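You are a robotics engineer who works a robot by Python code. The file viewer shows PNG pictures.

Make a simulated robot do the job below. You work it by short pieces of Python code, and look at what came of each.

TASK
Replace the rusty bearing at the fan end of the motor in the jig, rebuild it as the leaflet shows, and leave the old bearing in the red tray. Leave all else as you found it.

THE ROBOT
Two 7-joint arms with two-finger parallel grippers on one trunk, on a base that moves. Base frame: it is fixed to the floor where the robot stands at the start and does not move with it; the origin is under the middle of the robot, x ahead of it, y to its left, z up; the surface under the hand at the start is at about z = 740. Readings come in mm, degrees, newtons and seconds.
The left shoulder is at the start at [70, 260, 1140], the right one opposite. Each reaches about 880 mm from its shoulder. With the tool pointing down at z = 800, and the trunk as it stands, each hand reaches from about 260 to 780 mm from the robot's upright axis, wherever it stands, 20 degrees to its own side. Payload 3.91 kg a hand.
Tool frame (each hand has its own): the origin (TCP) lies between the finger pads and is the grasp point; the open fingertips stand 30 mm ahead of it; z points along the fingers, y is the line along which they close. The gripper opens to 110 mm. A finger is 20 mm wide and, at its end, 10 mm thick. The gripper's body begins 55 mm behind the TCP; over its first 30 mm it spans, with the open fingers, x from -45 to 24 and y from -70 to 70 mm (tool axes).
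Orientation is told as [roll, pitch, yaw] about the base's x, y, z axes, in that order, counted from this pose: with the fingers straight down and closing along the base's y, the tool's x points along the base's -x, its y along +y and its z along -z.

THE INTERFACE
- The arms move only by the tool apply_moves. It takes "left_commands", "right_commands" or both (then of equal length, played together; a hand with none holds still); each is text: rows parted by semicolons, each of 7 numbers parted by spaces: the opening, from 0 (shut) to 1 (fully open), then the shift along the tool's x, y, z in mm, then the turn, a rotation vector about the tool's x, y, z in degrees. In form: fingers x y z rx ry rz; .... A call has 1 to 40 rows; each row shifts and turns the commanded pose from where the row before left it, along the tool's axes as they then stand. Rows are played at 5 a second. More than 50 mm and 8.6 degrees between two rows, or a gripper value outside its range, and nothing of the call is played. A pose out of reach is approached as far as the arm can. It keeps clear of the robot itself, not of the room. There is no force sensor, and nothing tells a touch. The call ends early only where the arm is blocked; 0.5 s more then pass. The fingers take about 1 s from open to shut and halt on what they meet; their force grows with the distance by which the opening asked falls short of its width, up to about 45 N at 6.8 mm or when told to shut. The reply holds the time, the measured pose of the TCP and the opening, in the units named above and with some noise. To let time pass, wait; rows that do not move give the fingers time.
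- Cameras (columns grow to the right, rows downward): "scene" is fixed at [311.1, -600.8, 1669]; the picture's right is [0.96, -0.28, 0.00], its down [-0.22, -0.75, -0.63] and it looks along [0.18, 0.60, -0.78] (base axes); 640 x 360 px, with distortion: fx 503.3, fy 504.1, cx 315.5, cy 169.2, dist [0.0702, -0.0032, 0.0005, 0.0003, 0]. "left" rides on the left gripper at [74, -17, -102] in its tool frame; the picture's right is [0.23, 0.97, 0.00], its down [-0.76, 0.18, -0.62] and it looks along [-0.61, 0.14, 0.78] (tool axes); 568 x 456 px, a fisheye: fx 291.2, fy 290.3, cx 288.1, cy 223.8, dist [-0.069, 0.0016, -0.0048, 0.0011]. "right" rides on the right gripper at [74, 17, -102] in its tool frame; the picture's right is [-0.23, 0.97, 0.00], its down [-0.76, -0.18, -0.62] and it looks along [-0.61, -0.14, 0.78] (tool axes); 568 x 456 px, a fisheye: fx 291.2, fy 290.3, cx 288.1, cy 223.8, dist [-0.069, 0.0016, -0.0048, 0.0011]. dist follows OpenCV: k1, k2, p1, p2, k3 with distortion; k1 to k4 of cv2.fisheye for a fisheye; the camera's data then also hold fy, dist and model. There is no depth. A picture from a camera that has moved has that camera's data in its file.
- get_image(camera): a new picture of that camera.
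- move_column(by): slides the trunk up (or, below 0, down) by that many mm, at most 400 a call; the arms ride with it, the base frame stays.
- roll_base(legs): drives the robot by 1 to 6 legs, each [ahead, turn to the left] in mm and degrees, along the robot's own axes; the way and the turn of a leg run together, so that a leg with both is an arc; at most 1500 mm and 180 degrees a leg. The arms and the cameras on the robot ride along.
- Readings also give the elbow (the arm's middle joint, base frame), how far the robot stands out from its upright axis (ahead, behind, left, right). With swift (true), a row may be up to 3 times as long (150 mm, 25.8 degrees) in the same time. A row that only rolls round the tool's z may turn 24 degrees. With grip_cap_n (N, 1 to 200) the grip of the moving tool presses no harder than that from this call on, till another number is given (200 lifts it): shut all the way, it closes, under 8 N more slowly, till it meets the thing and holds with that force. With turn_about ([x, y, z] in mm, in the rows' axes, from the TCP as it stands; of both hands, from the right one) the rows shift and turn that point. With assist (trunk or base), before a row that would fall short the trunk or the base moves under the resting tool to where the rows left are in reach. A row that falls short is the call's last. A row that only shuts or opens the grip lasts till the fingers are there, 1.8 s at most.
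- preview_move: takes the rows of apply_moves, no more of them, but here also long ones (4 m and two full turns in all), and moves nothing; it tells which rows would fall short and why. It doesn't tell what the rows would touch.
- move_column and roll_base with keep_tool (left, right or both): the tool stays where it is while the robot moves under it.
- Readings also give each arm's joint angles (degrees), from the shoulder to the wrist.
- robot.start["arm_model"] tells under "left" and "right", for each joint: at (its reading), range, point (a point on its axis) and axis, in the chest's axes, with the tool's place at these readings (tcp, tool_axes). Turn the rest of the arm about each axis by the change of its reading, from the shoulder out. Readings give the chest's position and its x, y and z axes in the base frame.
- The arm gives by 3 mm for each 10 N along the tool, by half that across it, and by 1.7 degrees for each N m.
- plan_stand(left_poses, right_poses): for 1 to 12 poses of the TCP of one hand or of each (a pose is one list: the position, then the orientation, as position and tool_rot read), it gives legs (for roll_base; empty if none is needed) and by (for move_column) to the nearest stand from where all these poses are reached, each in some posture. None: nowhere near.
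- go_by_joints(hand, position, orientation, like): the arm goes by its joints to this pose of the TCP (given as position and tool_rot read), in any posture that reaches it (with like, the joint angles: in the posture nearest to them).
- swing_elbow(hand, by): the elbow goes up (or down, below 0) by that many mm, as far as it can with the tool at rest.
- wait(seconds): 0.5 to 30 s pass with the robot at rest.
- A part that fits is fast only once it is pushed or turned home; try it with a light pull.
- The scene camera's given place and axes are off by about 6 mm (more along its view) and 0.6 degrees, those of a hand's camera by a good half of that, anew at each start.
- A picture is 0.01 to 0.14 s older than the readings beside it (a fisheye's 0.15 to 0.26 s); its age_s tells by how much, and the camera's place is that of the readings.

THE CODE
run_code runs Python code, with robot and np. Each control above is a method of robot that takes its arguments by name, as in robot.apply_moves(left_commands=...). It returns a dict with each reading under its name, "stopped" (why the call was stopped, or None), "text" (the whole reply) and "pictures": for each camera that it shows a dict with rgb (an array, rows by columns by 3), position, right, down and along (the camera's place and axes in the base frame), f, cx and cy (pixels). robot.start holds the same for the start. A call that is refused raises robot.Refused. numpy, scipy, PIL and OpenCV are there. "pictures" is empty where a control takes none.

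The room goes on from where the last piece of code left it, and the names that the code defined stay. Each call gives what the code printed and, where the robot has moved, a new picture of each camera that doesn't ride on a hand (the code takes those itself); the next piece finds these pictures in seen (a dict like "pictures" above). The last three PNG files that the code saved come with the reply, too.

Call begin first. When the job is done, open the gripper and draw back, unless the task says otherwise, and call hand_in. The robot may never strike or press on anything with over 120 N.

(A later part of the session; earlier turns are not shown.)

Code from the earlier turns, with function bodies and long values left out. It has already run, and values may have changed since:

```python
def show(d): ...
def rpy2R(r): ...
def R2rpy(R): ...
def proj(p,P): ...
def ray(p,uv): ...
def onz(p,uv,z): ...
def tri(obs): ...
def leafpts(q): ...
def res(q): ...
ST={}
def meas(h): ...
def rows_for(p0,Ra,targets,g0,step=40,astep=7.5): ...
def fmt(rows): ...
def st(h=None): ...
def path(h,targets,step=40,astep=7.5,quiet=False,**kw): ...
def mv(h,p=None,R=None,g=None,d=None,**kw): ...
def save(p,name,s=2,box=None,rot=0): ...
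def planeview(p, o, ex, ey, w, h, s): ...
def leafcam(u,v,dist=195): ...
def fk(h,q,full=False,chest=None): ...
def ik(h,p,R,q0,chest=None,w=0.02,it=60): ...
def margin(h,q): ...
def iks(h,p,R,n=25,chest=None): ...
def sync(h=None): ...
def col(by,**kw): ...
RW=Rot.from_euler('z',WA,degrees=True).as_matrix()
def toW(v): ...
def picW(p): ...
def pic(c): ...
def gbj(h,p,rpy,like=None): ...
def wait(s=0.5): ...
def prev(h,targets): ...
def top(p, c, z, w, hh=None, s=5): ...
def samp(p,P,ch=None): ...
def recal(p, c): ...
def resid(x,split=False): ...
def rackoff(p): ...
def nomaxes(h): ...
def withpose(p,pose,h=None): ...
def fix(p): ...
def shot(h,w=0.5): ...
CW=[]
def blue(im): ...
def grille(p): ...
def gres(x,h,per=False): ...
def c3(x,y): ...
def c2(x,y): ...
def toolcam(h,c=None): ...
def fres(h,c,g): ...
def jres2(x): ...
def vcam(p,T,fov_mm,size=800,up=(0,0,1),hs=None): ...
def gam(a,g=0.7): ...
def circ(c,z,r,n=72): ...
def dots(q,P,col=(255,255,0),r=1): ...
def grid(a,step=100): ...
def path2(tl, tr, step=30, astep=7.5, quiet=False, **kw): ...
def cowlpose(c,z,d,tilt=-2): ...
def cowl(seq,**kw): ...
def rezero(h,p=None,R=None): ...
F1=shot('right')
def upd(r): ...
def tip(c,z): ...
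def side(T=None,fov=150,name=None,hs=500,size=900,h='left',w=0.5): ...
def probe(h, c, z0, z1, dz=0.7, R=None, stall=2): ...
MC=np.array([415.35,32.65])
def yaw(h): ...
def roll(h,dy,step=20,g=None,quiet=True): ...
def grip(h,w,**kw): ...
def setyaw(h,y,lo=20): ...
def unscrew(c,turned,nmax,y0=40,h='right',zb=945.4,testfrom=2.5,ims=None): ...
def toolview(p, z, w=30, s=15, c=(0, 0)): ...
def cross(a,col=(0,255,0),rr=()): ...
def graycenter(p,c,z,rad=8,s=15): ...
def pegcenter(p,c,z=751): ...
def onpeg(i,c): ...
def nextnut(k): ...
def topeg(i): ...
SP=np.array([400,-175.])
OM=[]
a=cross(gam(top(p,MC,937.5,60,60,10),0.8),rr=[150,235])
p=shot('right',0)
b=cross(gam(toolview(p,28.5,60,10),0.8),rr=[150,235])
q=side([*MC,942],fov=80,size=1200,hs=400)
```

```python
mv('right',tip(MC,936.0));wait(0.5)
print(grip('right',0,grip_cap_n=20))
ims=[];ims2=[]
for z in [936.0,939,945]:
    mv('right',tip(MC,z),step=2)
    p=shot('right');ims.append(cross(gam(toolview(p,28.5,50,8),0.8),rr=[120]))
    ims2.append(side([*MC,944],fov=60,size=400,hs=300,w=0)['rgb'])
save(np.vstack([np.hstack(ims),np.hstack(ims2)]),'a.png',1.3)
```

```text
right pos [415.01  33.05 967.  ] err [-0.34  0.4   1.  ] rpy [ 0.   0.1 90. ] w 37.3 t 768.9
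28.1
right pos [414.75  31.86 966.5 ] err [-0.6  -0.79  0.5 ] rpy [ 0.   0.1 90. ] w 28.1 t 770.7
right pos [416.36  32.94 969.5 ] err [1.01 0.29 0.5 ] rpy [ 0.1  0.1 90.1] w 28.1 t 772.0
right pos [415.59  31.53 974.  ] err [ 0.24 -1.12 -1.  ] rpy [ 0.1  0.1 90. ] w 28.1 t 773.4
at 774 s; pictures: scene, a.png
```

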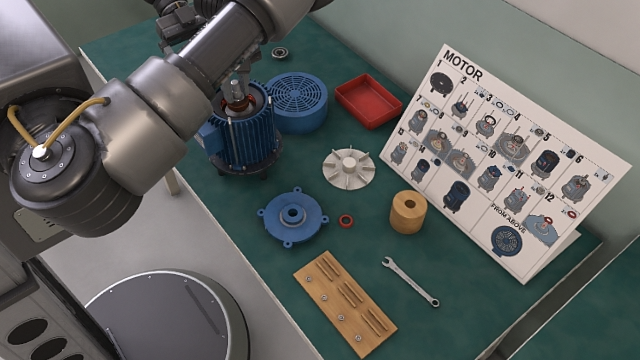

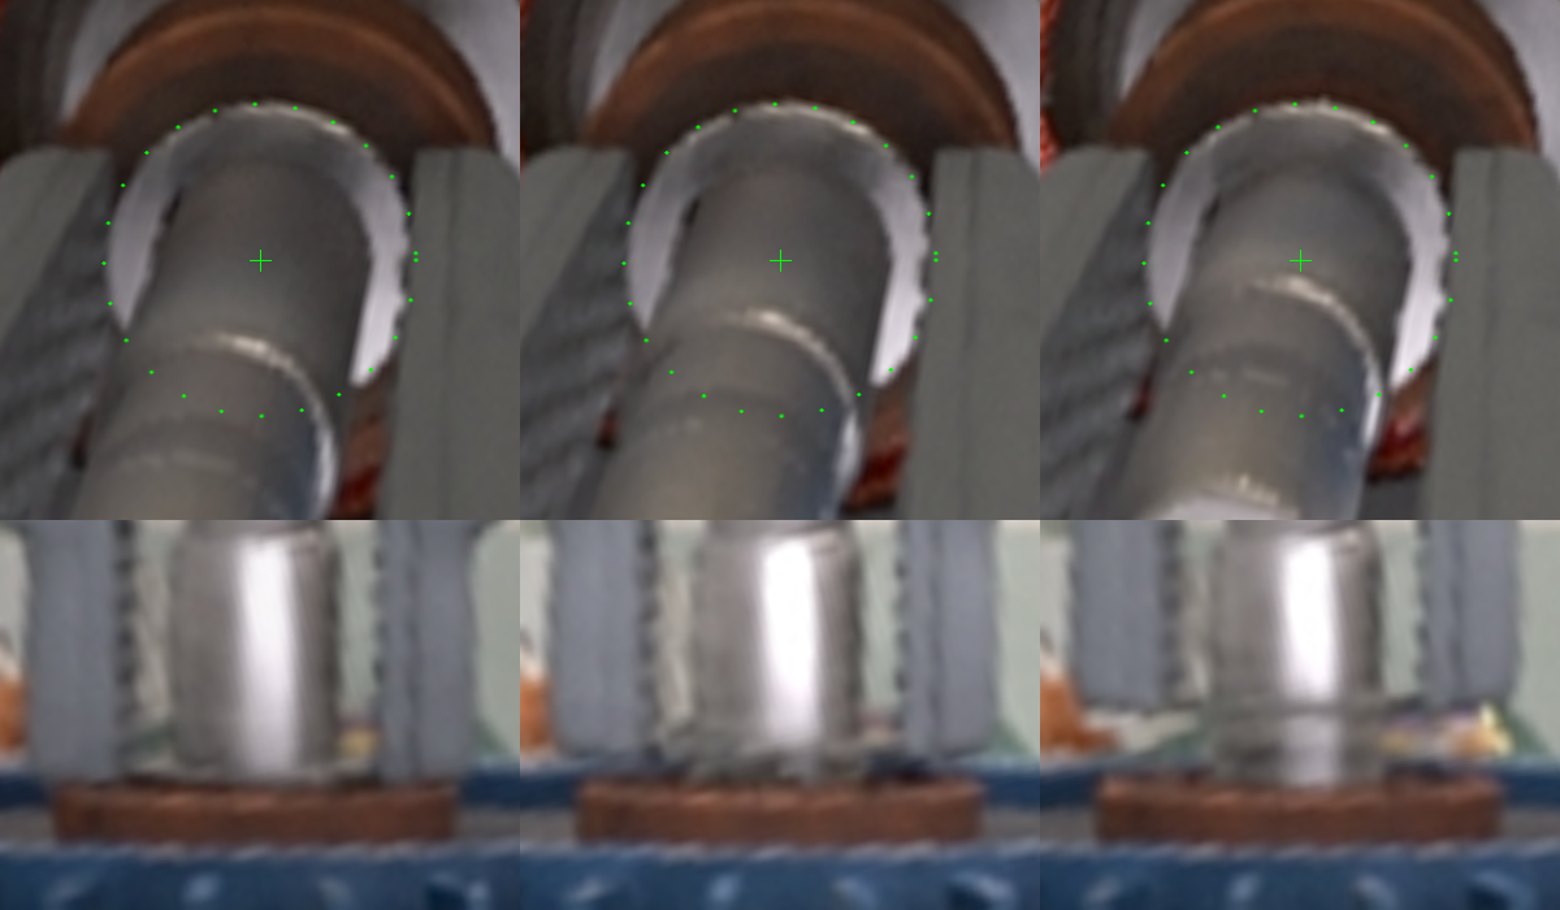

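```python
mv('right',tip(MC,970),step=3);mv('right',tip(MC,998),step=6)
WREF=shot('right');a=cross(gam(toolview(WREF,28.5,50,12),0.8),rr=[180])
b=side([*MC,990],fov=60,size=600,hs=600,w=0)['rgb']
save(np.hstack([a,b]),'a.png',1)
mv('right',tip([430,-120],1010),step=20)
```

```text
right pos [416.74  32.79 999.8 ] err [ 1.39  0.14 -0.2 ] rpy [ 0.   0.1 90. ] w 28.1 t 776.0
right pos [ 416.35   32.62 1028.8 ] err [ 1.   -0.03  0.8 ] rpy [ 0.   0.1 90. ] w 28.1 t 777.3
right pos [ 430.73 -119.56 1040.3 ] err [0.73 0.44 0.3 ] rpy [ 0.2  0.  90.1] w 28.1 t 779.9
at 780 s; pictures: scene, a.png
```

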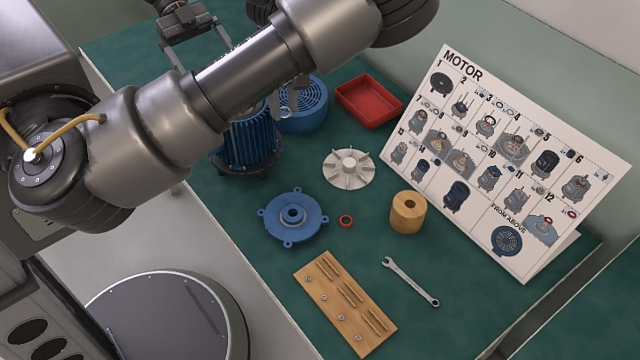

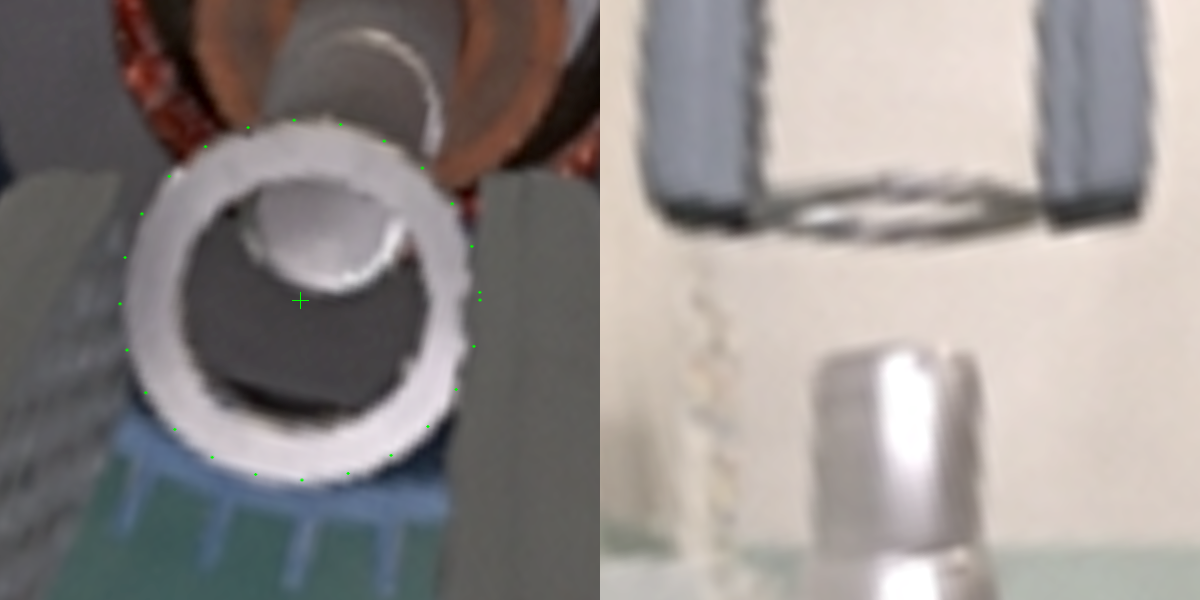

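```python
ok=prev('right',[([416,-130,1020],[0,-45,90]),([416,-115,1012],[0,-72,90])])
if ok:
    mv('right',[416,-130,1020],[0,-45,90],step=20,astep=5);mv('right',[416,-115,1012],[0,-72,90],step=20,astep=5)
mv('left',[420,150,1040],[0,-30,-90]);mv('left',tip([420,60],1012),[0,0,-90],g=58/110)
rezero('left',tip(MC,1005),[0,0,-90])
mv('left',tip(MC,955),step=12)
p=shot('left')
a=cross(gam(top(p,MC,936.6,70,70,8),0.8),rr=[100*.8,235*.8])
q=side([*MC,945],fov=100,size=800,hs=560,h='right')
save(np.hstack([a,grid(q['rgb'])]),'a.png',1);save(q['src'],'b.png',1.5,rot=180)
```

```text
every row is in reach
right pos [ 416.47 -130.05 1020.6 ] err [ 0.47 -0.05  0.6 ] rpy [ -0.2 -44.8  90.2] w 28.1 t 782.4
right pos [ 415.2  -116.42 1011.1 ] err [-0.8  -1.42 -0.9 ] rpy [  0.1 -72.   89.9] w 28.1 t 783.9
left pos [ 419.95  149.83 1039.5 ] err [-0.05 -0.17 -0.5 ] rpy [  0.  -29.9 -89.9] w 110.0 t 785.8
left pos [ 418.65   58.81 1040.4 ] err [-1.35 -1.19 -1.6 ] rpy [  0.    0.  -89.9] w 58.0 t 787.9
left [ 415.38   32.9  1034.3 ] [  0.    0.  -89.9] w 58.0 j [117.5, 1.9, -112.6, 115.0, -59.2, 16.3, 111.4] t 789.5
left pos [414.84  32.36 985.1 ] err [-0.51 -0.29  0.1 ] rpy [ -0.1   0.  -89.9] w 58.0 t 790.8
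at 792 s; pictures: scene, a.png, b.png
```

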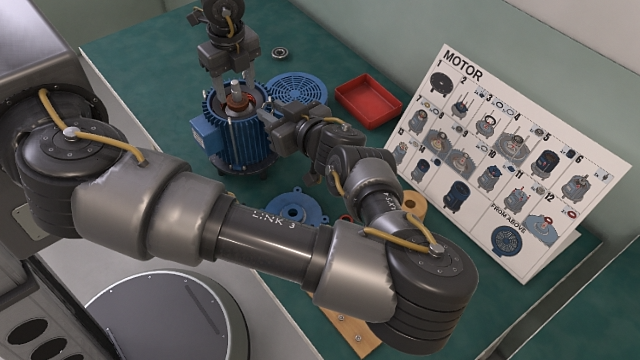

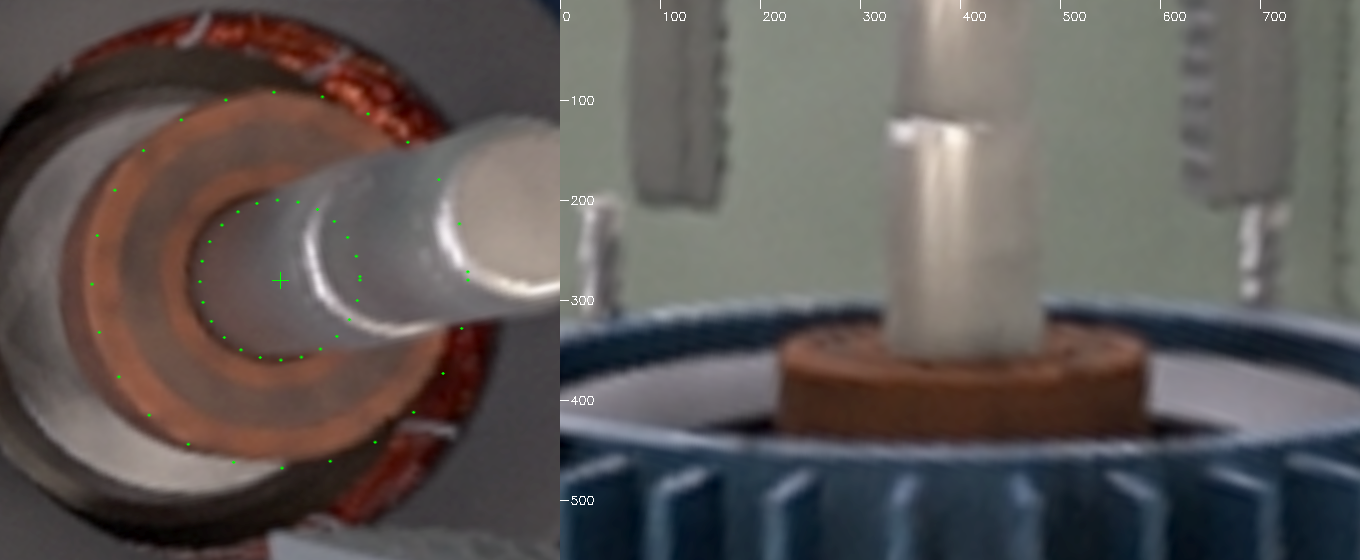

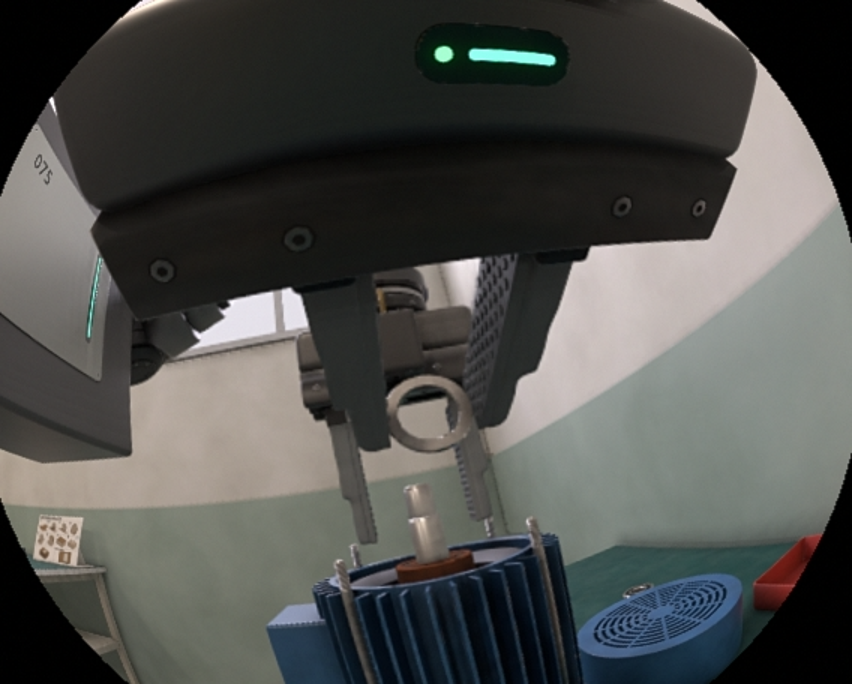

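```python
MCL=MC+[0.7,0.8]
mv('left',tip(MCL,940),step=8,g=55/110);mv('left',tip(MCL,929.5),step=3)
print(grip('left',0))
OLDREF=shot('left')
ims=[side([*MC,945],fov=100,size=600,hs=420,h='right')['rgb']]
for z in [931.5,934,937,941]:
    mv('left',tip(MCL,z))
ims.append(side([*MC,945],fov=100,size=600,hs=420,h='right')['rgb'])
p=shot('left',0)
save(np.vstack([np.hstack(ims),np.hstack([cross(gam(toolview(o,22.5,60,10),0.8),rr=[100,235]) for o in(OLDREF,p)])]),'a.png',1)
```

```text
left pos [416.66  33.14 970.9 ] err [ 0.61 -0.31  0.9 ] rpy [ -0.1   0.  -89.9] w 54.6 t 792.8
left pos [416.71  33.55 960.7 ] err [0.66 0.1  1.2 ] rpy [ -0.1   0.  -89.9] w 54.6 t 794.0
45.0
left pos [416.61  31.66 960.5 ] err [ 0.56 -1.79 -1.  ] rpy [ -0.1   0.  -89.9] w 45.0 t 796.7
left pos [415.37  31.51 963.9 ] err [-0.68 -1.94 -0.1 ] rpy [ -0.1   0.  -89.9] w 45.0 t 797.2
left pos [417.18  32.29 967.5 ] err [ 1.13 -1.16  0.5 ] rpy [ -0.1   0.  -89.9] w 45.0 t 797.7
left pos [416.46  31.83 971.  ] err [ 0.41 -1.62  0.  ] rpy [ -0.1   0.  -89.9] w 45.0 t 798.3
at 799 s; pictures: scene, a.png
```

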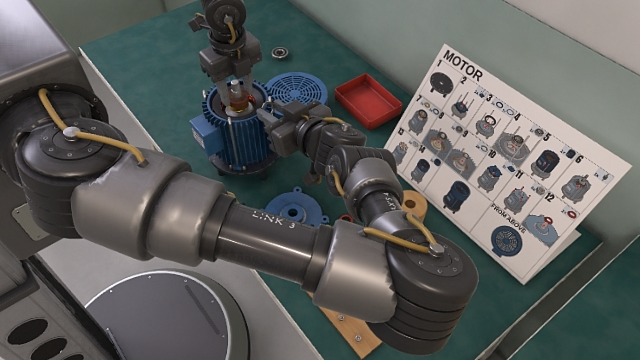

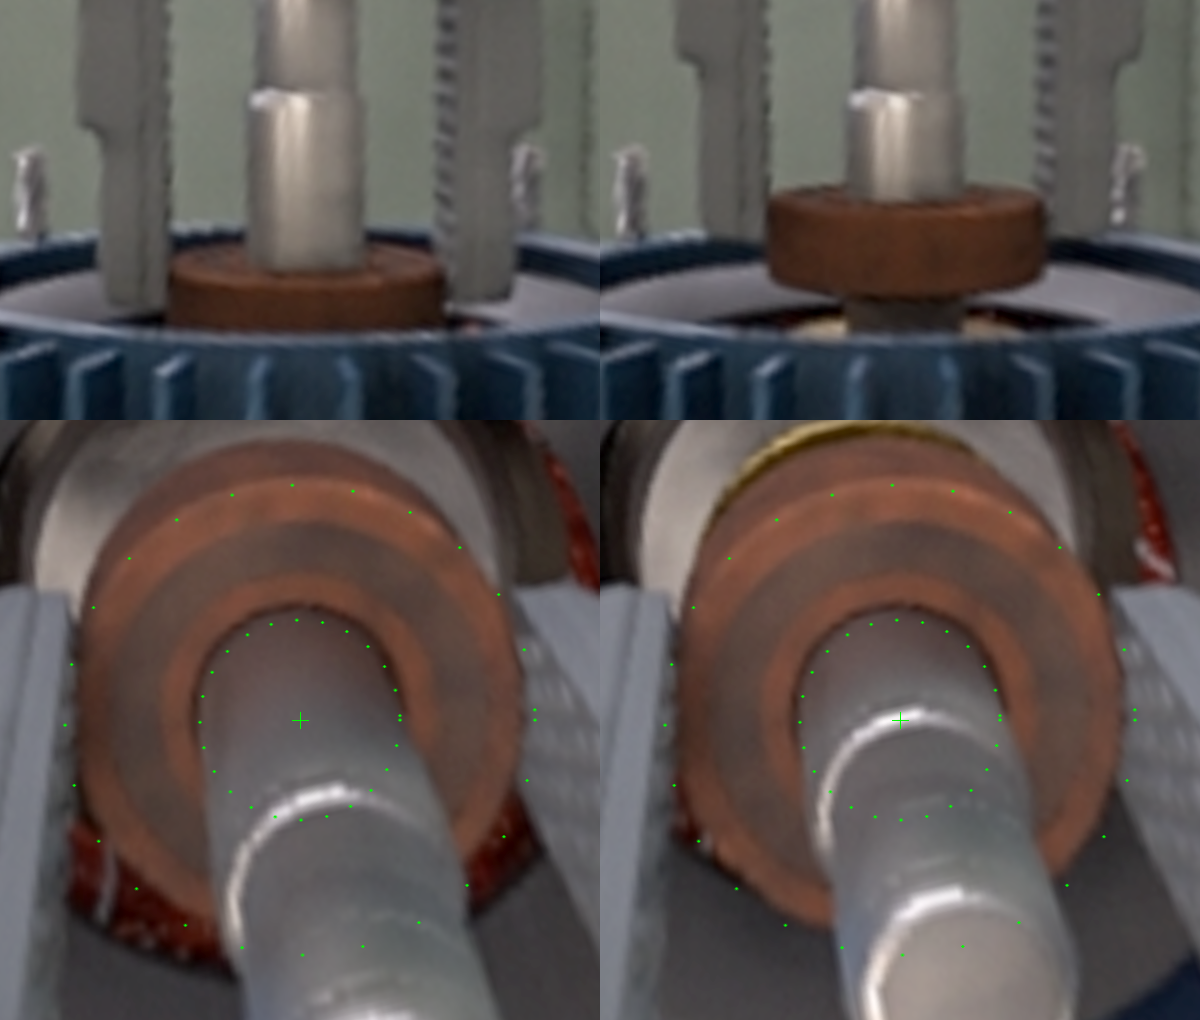

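```python
mv('left',tip(MCL,970),step=4);mv('left',tip(MCL,1010),step=8)
OLDREF2=shot('left')
a=cross(gam(toolview(OLDREF2,22.5,60,10),0.8),rr=[100,235])
q=side([*MC,965],fov=120,size=600,hs=600,h='right',w=0)
save(np.hstack([a,q['rgb']]),'a.png',1)
mv('left',tip([620,60],1000),[0,0,-30],step=25)
p=shot('left');save(grid(top(p,[720,80],765,400,300,2.5)),'b.png',1);st()
```

```text
left pos [ 415.38   32.9  1000.2 ] err [-0.67 -0.55  0.2 ] rpy [ -0.1   0.  -89.9] w 45.0 t 800.8
left pos [ 416.66   33.14 1040.1 ] err [ 0.61 -0.31  0.1 ] rpy [ -0.1   0.  -89.9] w 45.0 t 802.1
left pos [ 620.93   58.75 1031.3 ] err [ 0.93 -1.25  1.3 ] rpy [ -0.1   0.1 -30. ] w 45.0 t 804.9
left [ 620.3    58.78 1030.2 ] [ -0.2   0.  -30. ] w 45.0 j [108.3, -4.2, -122.1, 61.2, -68.5, 31.9, 125.7] t 805.4
right [ 415.9  -115.73 1011.8 ] [  0.2 -72.1  89.8] w 28.1 j [76.6, 57.9, -104.0, 123.8, -8.9, 16.4, 62.2] t 805.4
at 805 s; pictures: scene, a.png, b.png
```

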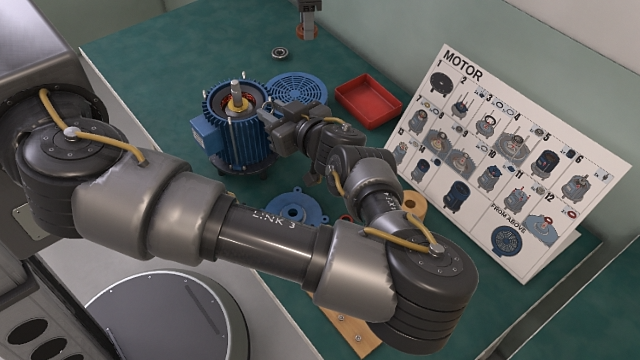

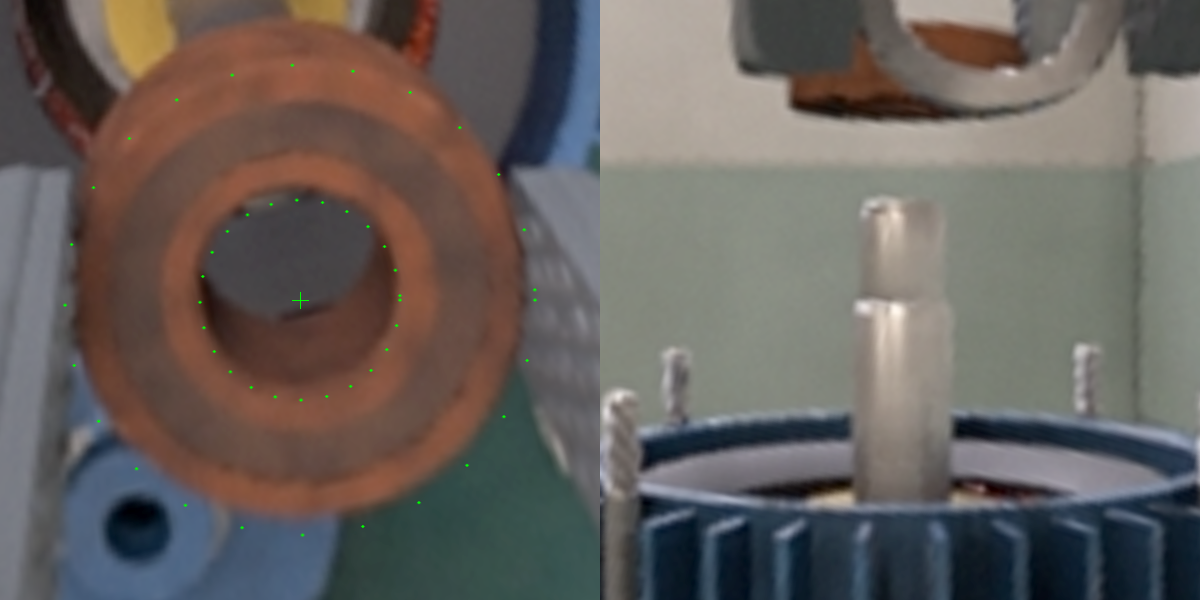

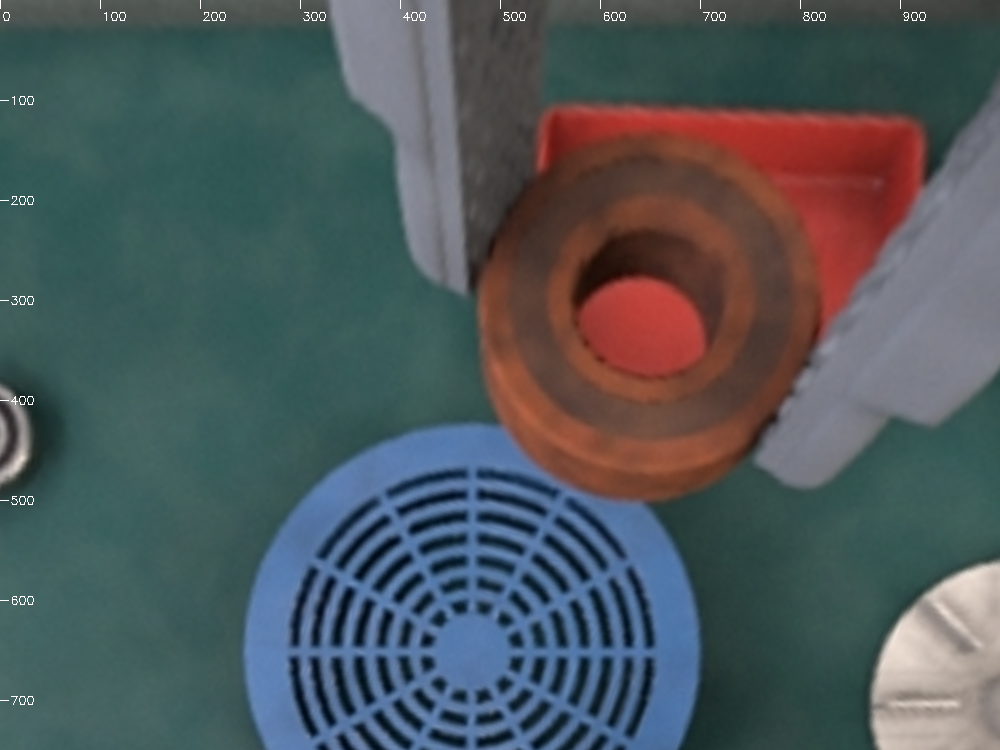

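```python
A=fix(CW[0]);B=F1
for a,b in [((985,298),(121,230)),((918,422),(207,176))][:0]: pass
for z in [765,775]:
    print(z,[onz(A,c2(*uv),z)[:2] for uv in[(903,251),(985,298),(918,422),(835,381)]])
    print(z,[onz(B,c2(*uv),z)[:2] for uv in[(257,330),(173,359),(121,230),(207,176)]])
for ch in [1240,1150,1100]:
  for P,rp in [([765,10,778],[0,0,-30]),([765,10,778],[0,-12,0]),([700,298,775],[0,0,-90])]:
    q,e=ik('left',np.array(P,float),rpy2R(rp),ST['left_joint angles'],chest=[0,0,ch]);print(ch,P,rp,np.round(q),round(e,1))
```

```text
765 [array([702.04,  73.96]), array([821.01,  71.27]), array([818.6 , -84.73]), array([694.32, -68.53])]
765 [array([713.4 ,  73.16]), array([833.66,  66.09]), array([825.3 , -84.34]), array([698.46, -78.23])]
775 [array([695.04,  75.24]), array([811.22,  72.62]), array([808.86, -79.71]), array([687.5 , -63.89])]
775 [array([705.52,  70.06]), array([822.79,  63.17]), array([814.64, -83.53]), array([690.94, -77.57])]
1240 [765, 10, 778] [0, 0, -30] [  80.  -16. -146.   18.   -1.   58.  168.] 217.1
1240 [765, 10, 778] [0, -12, 0] [  80.  -18. -146.   23.   -3.   38.  171.] 207.2
1240 [700, 298, 775] [0, 0, -90] [  74.    2. -146.   13.  -18.   60.   69.] 135.0
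1150 [765, 10, 778] [0, 0, -30] [  83.  -20. -146.    7.   -1.   71.  168.] 216.4
1150 [765, 10, 778] [0, -12, 0] [  85.  -18. -146.   18.  -12.   49.  171.] 154.4
1150 [700, 298, 775] [0, 0, -90] [  85.    4. -146.   24.  -51.   48.   40.] 13.5
1100 [765, 10, 778] [0, 0, -30] [  86.  -21. -146.    6.   -2.   76.  168.] 208.5
1100 [765, 10, 778] [0, -12, 0] [  89.  -19. -146.   18.  -11.   54.  171.] 169.4
1100 [700, 298, 775] [0, 0, -90] [  92.    6. -143.   32.  -57.   44.   38.] 0.0
at 805 s; pictures: none, as the robot has not moved
```

```python
for ch in [1240,1140,1040,940]:
  for P,rp in [([750,20,778],[0,0,-20]),([750,20,778],[0,-10,-20])]:
    print(ch,P,rp);o=iks('left',P,rp,n=12,chest=[0,0,ch])
print(robot.plan_stand(left_poses=[[*(RW@np.array([750,20,778.])),*R2rpy(RW@rpy2R([0,0,-20]))]]))
```

```text
1240 [750, 20, 778] [0, 0, -20]
1240 [750, 20, 778] [0, -10, -20]
1140 [750, 20, 778] [0, 0, -20]
1140 [750, 20, 778] [0, -10, -20]
1040 [750, 20, 778] [0, 0, -20]
1040 [750, 20, 778] [0, -10, -20]
940 [750, 20, 778] [0, 0, -20]
940 [750, 20, 778] [0, -10, -20]
[ 87. -20.  -1.  10.   0. -88.  -1.] m 3 elbow [425. 135. 954.]
{'stopped': None, 'text': 'legs: [[0.0, -33.7], [270.4, 0.0], [0.0, 33.7]]\nby: 0.0', 'legs': [[0.0, -33.7], [270.4, 0.0], [0.0, 33.7]], 'by': 0.0, 'pictures': {}}
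at 805 s; pictures: scene
```

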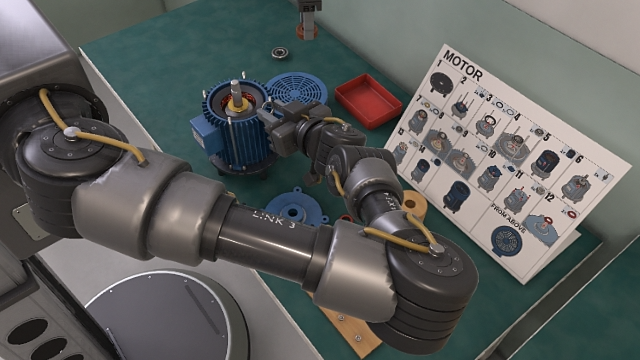

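```python
mv('right',[430,-140,1080],[0,-45,90],step=20,astep=5)
mv('left',[560,200,1060],[0,0,-60],step=25)
def base(legs,**kw):
    r=upd(robot.roll_base(legs=legs,**kw));sync();print(r['stopped'],ST['robot x, y, heading'],ST['chest position']);st()
base([[0,-24]])
for ch in [1240,1190,1140,1090]:
  for P,rp in [([752,15,778],[0,0,-20]),([700,298,775],[0,0,-90])]:
    print(ch,P,rp);o=iks('left',P,rp,n=12,chest=[0,0,ch])
```

```text
right pos [ 429.81 -140.38 1079.9 ] err [-0.19 -0.38 -0.1 ] rpy [ -0.1 -44.9  89.7] w 28.1 t 807.1
left pos [ 560.21  199.59 1059.6 ] err [ 0.21 -0.41 -0.4 ] rpy [  0.    0.  -59.8] w 45.0 t 809.0
None [0.6, 0.1, -1.8] [  -0.91   -0.93 1240.2 ]
left [ 591.29  -50.62 1060.6 ] [  0.    0.2 -84.2] w 45.0 j [118.6, 18.9, -124.6, 93.8, -63.9, 25.4, 101.9] t 811.1
right [ 331.63 -305.75 1079.6 ] [  0.  -45.   65.5] w 28.1 j [102.2, 53.7, -100.6, 129.2, -40.0, 13.4, 83.7] t 811.1
1240 [752, 15, 778] [0, 0, -20]
[ 53.   8.   1.  29. -30. -81.  27.] m 27 elbow [ 482.  131. 1041.]
[ 50.   2.   3.  35.  14. -85. -14.] m 25 elbow [ 460.  101. 1023.]
1240 [700, 298, 775] [0, 0, -90]
[ 80.  14. 124.  58.  58.   7. 126.] m 23 elbow [ 538.  174. 1161.]
[  71.   51. -101.   57.  -62.    4.   31.] m 22 elbow [ 502.  366. 1149.]
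[ 35.  22.  41.  54. -68. -99. -44.] m 16 elbow [428. 271. 970.]
[  31.   18.   40.   63.  -45. -101.  -65.] m 14 elbow [410. 254. 951.]
[  28.   17.   26.   68.    8. -101. -105.] m 14 elbow [395. 248. 938.]
[ 53.  49. -54.  48. -78. -21.  13.] m 6 elbow [ 482.  365. 1093.]
[ 62.  10.  77.  45.  82. -31. 154.] m 2 elbow [ 508.  168. 1077.]
1190 [752, 15, 778] [0, 0, -20]
[ 54.   0.  -1.  37.  44. -91. -40.] m 23 elbow [466.  82. 993.]
[ 51.   6.   8.  42. -35. -94.  28.] m 21 elbow [474. 128. 980.]
[ 49.   5.   6.  47. -13. -96.  10.] m 19 elbow [460. 119. 966.]
[  81.    8. -136.   24.  -57.   37.  125.] m 11 elbow [ 519.   90. 1111.]
1190 [700, 298, 775] [0, 0, -90]
[ 87.  12. 123.  67.  59.  10. 121.] m 24 elbow [ 543.  161. 1155.]
[ 76.  55. -99.  63. -68.   2.  33.] m 16 elbow [ 500.  385. 1128.]
[  29.   19.   24.   75.   12. -109. -107.] m 6 elbow [401. 255. 894.]
[ 64.  54. -73.  59. -79. -10.  25.] m 5 elbow [ 490.  386. 1092.]
[  33.   15.   41.   73.  -34. -110.  -77.] m 5 elbow [413. 233. 901.]
1140 [752, 15, 778] [0, 0, -20]
[ 58.   8.  14.  36. -62. -99.  51.] m 16 elbow [497. 129. 969.]
[  86.   11. -123.   28.  -69.   27.  117.] m 15 elbow [ 530.  104. 1097.]
[  53.    4.   -9.   47.   43. -104.  -36.] m 11 elbow [470.  99. 939.]
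[  51.    4.   11.   53.  -25. -105.   18.] m 10 elbow [466. 114. 925.]
1140 [700, 298, 775] [0, 0, -90]
[ 94.  11. 122.  73.  59.  13. 117.] m 25 elbow [ 544.  154. 1150.]
[ 82.  58. -99.  68. -74.   2.  35.] m 10 elbow [ 497.  397. 1106.]
1090 [752, 15, 778] [0, 0, -20]
[  91.   14. -119.   34.  -74.   24.  117.] m 10 elbow [ 537.  119. 1084.]
[  52.    3.   10.   59.  -15. -112.   10.] m 3 elbow [469. 106. 883.]
[  54.    6.  -12.   55.   36. -113.  -29.] m 2 elbow [478. 113. 894.]
[  57.    2.   22.   51.  -49. -113.   36.] m 2 elbow [482. 101. 906.]
1090 [700, 298, 775] [0, 0, -90]
[101.  10. 122.  78.  59.  17. 114.] m 25 elbow [ 539.  151. 1144.]
[  89.   59. -100.   72.  -80.    3.   37.] m 4 elbow [ 494.  404. 1083.]
[-63. 134.  17.  82. -39.  25.  59.] m 3 elbow [ 507.  351. 1186.]
at 811 s; pictures: scene
```

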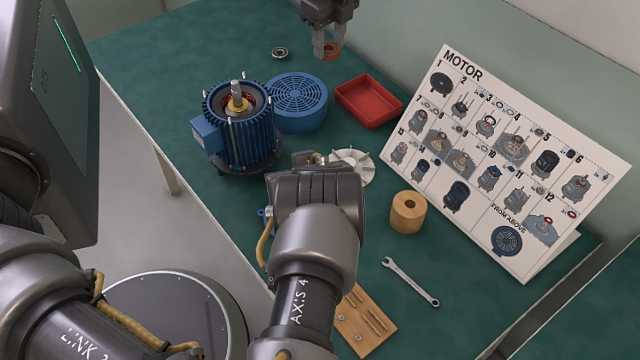

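```python
col(-100);st()
TP=np.array([755,8.])
if prev('left',[(tip([700,0],900),[0,0,-30]),(tip(TP,830),[0,0,-20]),(tip(TP,745),[0,0,-20])]):
    mv('left',tip([700,0],900),[0,0,-30],step=25);mv('left',tip(TP,830),[0,0,-20],step=20)
    p=shot('left');save(grid(top(p,TP,770,240,200,4)),'a.png',1);st('left')
```

```text
chest [   0.15    0.37 1138.9 ]
left [591.8  -49.86 960.8 ] [  0.    0.2 -84.2] w 45.0 j [118.7, 18.8, -124.7, 93.7, -63.9, 25.5, 101.9] t 812.9
right [ 332.21 -305.12  981.1 ] [ -0.1 -45.   65.5] w 28.1 j [102.2, 53.7, -100.6, 129.1, -40.0, 13.4, 83.7] t 812.9
every row is in reach
left pos [700.44   1.24 929.8 ] err [ 0.44  1.24 -0.2 ] rpy [ -0.3   0.1 -30.2] w 45.0 t 815.0
left pos [754.87   7.76 859.5 ] err [-0.13 -0.24 -0.5 ] rpy [ -0.2   0.1 -20.1] w 45.0 t 816.7
left [754.94   7.41 859.2 ] [ -0.1   0.1 -20.2] w 45.0 j [98.0, 12.9, -132.7, 41.3, -66.5, 35.3, 126.4] t 817.2
at 817 s; pictures: scene, a.png
```

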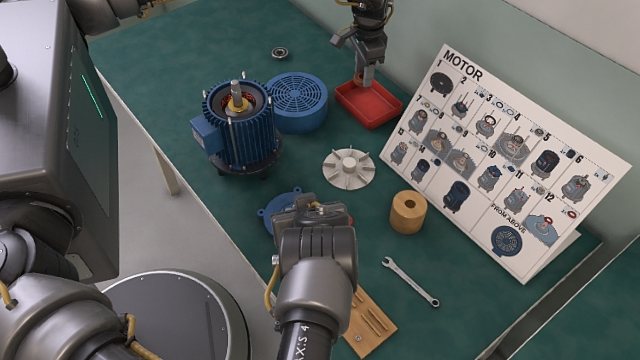

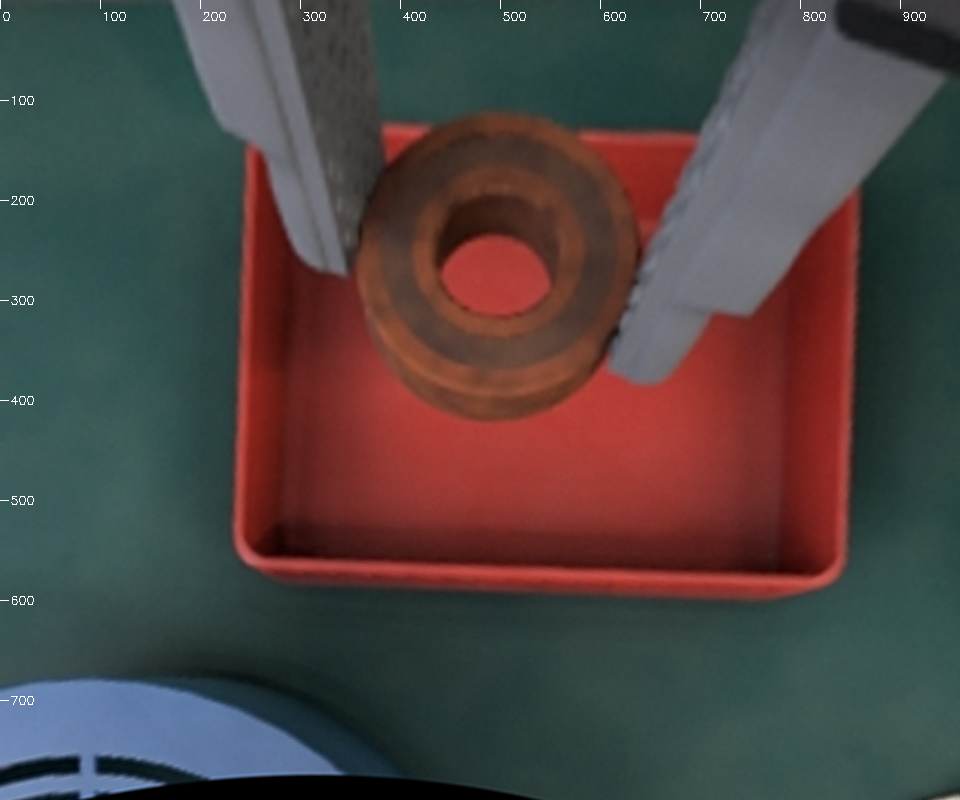

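```python
TP=np.array([757,3.])
mv('left',tip(TP,765),step=12)
z=probe('left',TP,755,745,dz=1.2);st('left')
```

```text
left pos [757.69   3.2  793.9 ] err [ 0.69  0.2  -1.1 ] rpy [ -0.1   0.1 -20.2] w 45.0 t 818.8
[(753.8, np.float64(753.0)), (752.6, np.float64(750.1)), (751.4, np.float64(750.0)), (750.2, np.float64(750.0)), (749.0, np.float64(750.0))]
left [757.65   3.65 780.  ] [  0.    0.  -20.1] w 45.0 j [88.1, 8.6, -136.1, 30.1, -60.3, 37.5, 126.1] t 824.8
at 825 s; pictures: scene
```

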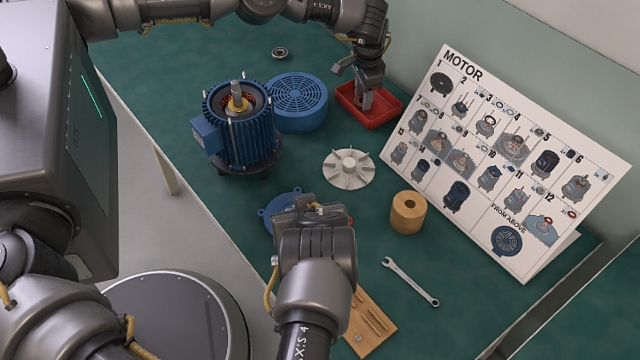

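```python
mv('left',tip(TP,748.3));wait(0.5);st('left');grip('left',58);mv('left',tip(TP,830),step=15)
p=shot('left');save(top(p,TP,757,200,160,3),'b.png',1)
mv('left',tip([700,60],900),[0,0,-50],step=25)
col(100)
NB=np.array([700,298.])
rezero('left',tip([680,250],950),[0,0,-90])
if prev('left',[(tip(NB,800),[0,0,-90]),(tip(NB,745),[0,0,-90])]):
    mv('left',tip(NB,800),g=70/110)
    p=shot('left');save(grid(cross(top(p,NB,754,100,100,8),rr=[80,184])),'a.png',1);st('left')
```

```text
left pos [757.65   3.65 780.  ] err [0.65 0.65 1.7 ] rpy [  0.    0.  -20.1] w 45.0 t 825.1
left [757.55   3.68 780.  ] [  0.    0.  -20.1] w 45.0 j [88.1, 8.6, -136.1, 30.2, -60.3, 37.5, 126.1] t 825.6
left pos [756.98   2.51 859.  ] err [-0.02 -0.49 -1.  ] rpy [  0.    0.  -20.1] w 58.1 t 828.1
left pos [699.4  60.8 929.4] err [-0.6  0.8 -0.6] rpy [  0.1  -0.2 -49.9] w 58.1 t 830.1
chest [  -0.43   -0.26 1241.1 ]
left [680.64 250.32 979.9 ] [ -0.2   0.  -89.9] w 58.1 j [112.0, 54.4, -128.1, 86.2, -71.0, 14.1, 53.7] t 833.7
every row is in reach
left pos [699.31 297.99 832.1 ] err [-0.69 -0.01  2.1 ] rpy [ -0.2   0.  -89.9] w 70.2 t 835.2
left [699.66 298.07 831.9 ] [ -0.2   0.  -89.9] w 70.2 j [89.6, 53.7, -124.3, 69.2, -57.3, 11.6, 42.7] t 835.7
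at 836 s; pictures: scene, b.png, a.png
```

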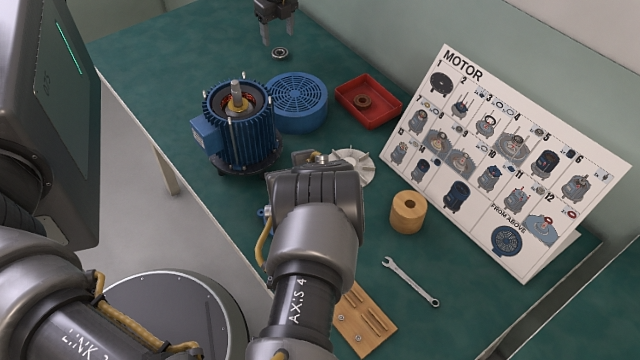

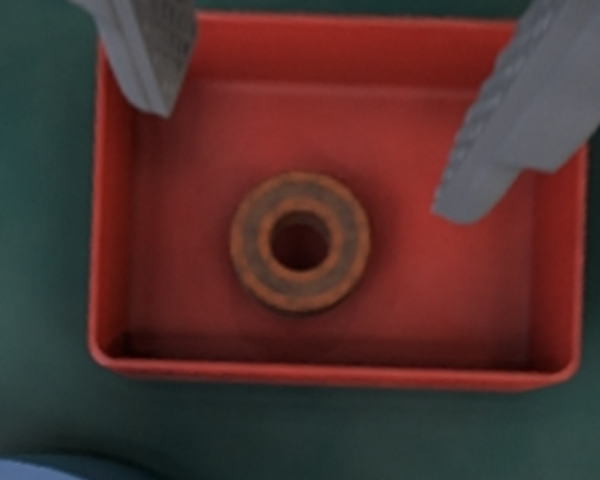

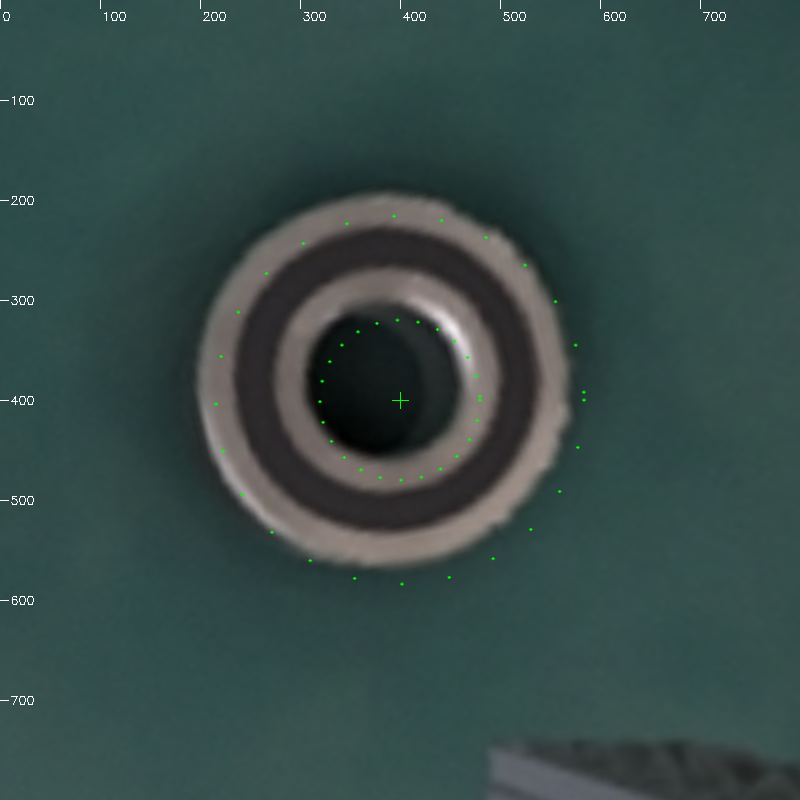

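```python
NB=np.array([702.5,299.3])
mv('left',tip(NB,770),g=60/110,step=12)
p=shot('left');a=cross(top(p,NB,754,60,60,10),rr=[100,235])
mv('left',tip(NB,746.5),step=6);print(grip('left',0))
mv('left',tip(NB,800),step=10)
NEWREF=shot('left')
save(np.hstack([a,cross(gam(toolview(NEWREF,22.5,60,10),0.8),rr=[100,235])]),'a.png',1.2)
```

```text
left pos [702.09 299.04 800.3 ] err [-0.41 -0.26  0.3 ] rpy [ -0.3   0.  -89.9] w 60.3 t 836.8
left pos [703.51 300.74 776.  ] err [ 1.01  1.44 -0.5 ] rpy [ -0.2  -0.1 -90. ] w 60.3 t 838.6
45.9
left pos [702.74 299.32 830.2 ] err [0.24 0.02 0.2 ] rpy [ -0.3  -0.1 -90. ] w 45.9 t 841.3
at 842 s; pictures: scene, a.png
```

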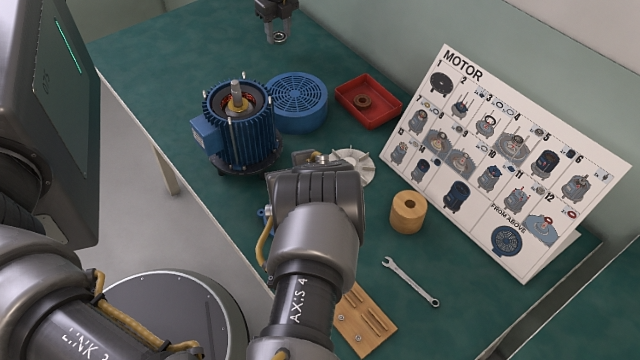

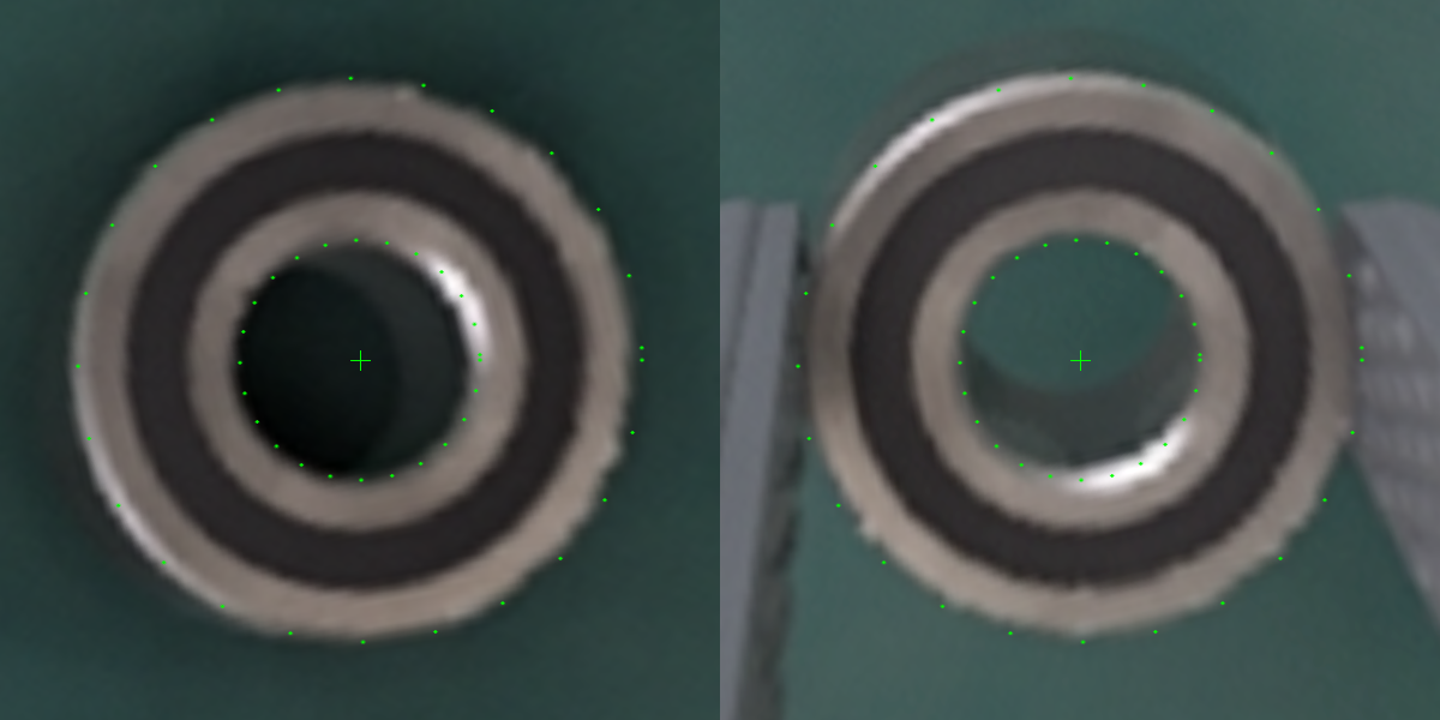

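```python
mv('left',tip([670,200],1010),step=25)
base([[0,24]])
rezero('left',tip([480,250],1030),[0,0,-90])
rezero('right',[425,-140,1060],[0,-50,90])
mv('right',[416,-115,1012],[0,-72,90],step=20,astep=5)
mv('left',tip([415,95],1025),step=20)
p=shot('left');save(grid(cross(gam(top(p,MC,922,130,130,6),0.8))),'a.png',1)
q=side([*MC,960],fov=130,size=900,hs=700,h='right',name='b.png')
save(cross(gam(toolview(q['src'],28.5,50,12),0.8),rr=[180]),'c.png',1)
```

```text
left pos [ 670.22  200.88 1040.7 ] err [0.22 0.88 0.7 ] rpy [ -0.1   0.  -90. ] w 45.9 t 844.3
None [0.6, 1.1, 21.7] [   0.77   -1.59 1239.9 ]
left [ 531.83  454.43 1041.5 ] [ -0.2   0.  -66.1] w 45.9 j [116.8, 50.1, -123.6, 89.8, -77.7, 17.0, 60.2] t 846.1
right [ 428.7  -143.17 1080.5 ] [ -0.1 -45.1  89.3] w 28.1 j [102.0, 53.8, -100.3, 129.2, -40.2, 13.4, 83.6] t 846.1
left [ 479.97  249.54 1060.6 ] [  0.    0.2 -90.2] w 45.9 j [120.4, 33.0, -119.6, 115.6, -68.6, 17.6, 78.8] t 847.5
right [ 424.98 -140.62 1060.6 ] [ -0.3 -50.2  90. ] w 28.1 j [94.2, 55.8, -97.5, 128.6, -36.5, 12.4, 78.3] t 848.5
right pos [ 415.03 -114.95 1011.1 ] err [-0.97  0.05 -0.9 ] rpy [  0.1 -71.9  90. ] w 28.1 t 850.6
left pos [ 414.92   95.03 1054.9 ] err [-0.08  0.03 -0.1 ] rpy [  0.    0.2 -90.2] w 45.9 t 853.0
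at 854 s; pictures: scene, a.png, b.png, c.png
```

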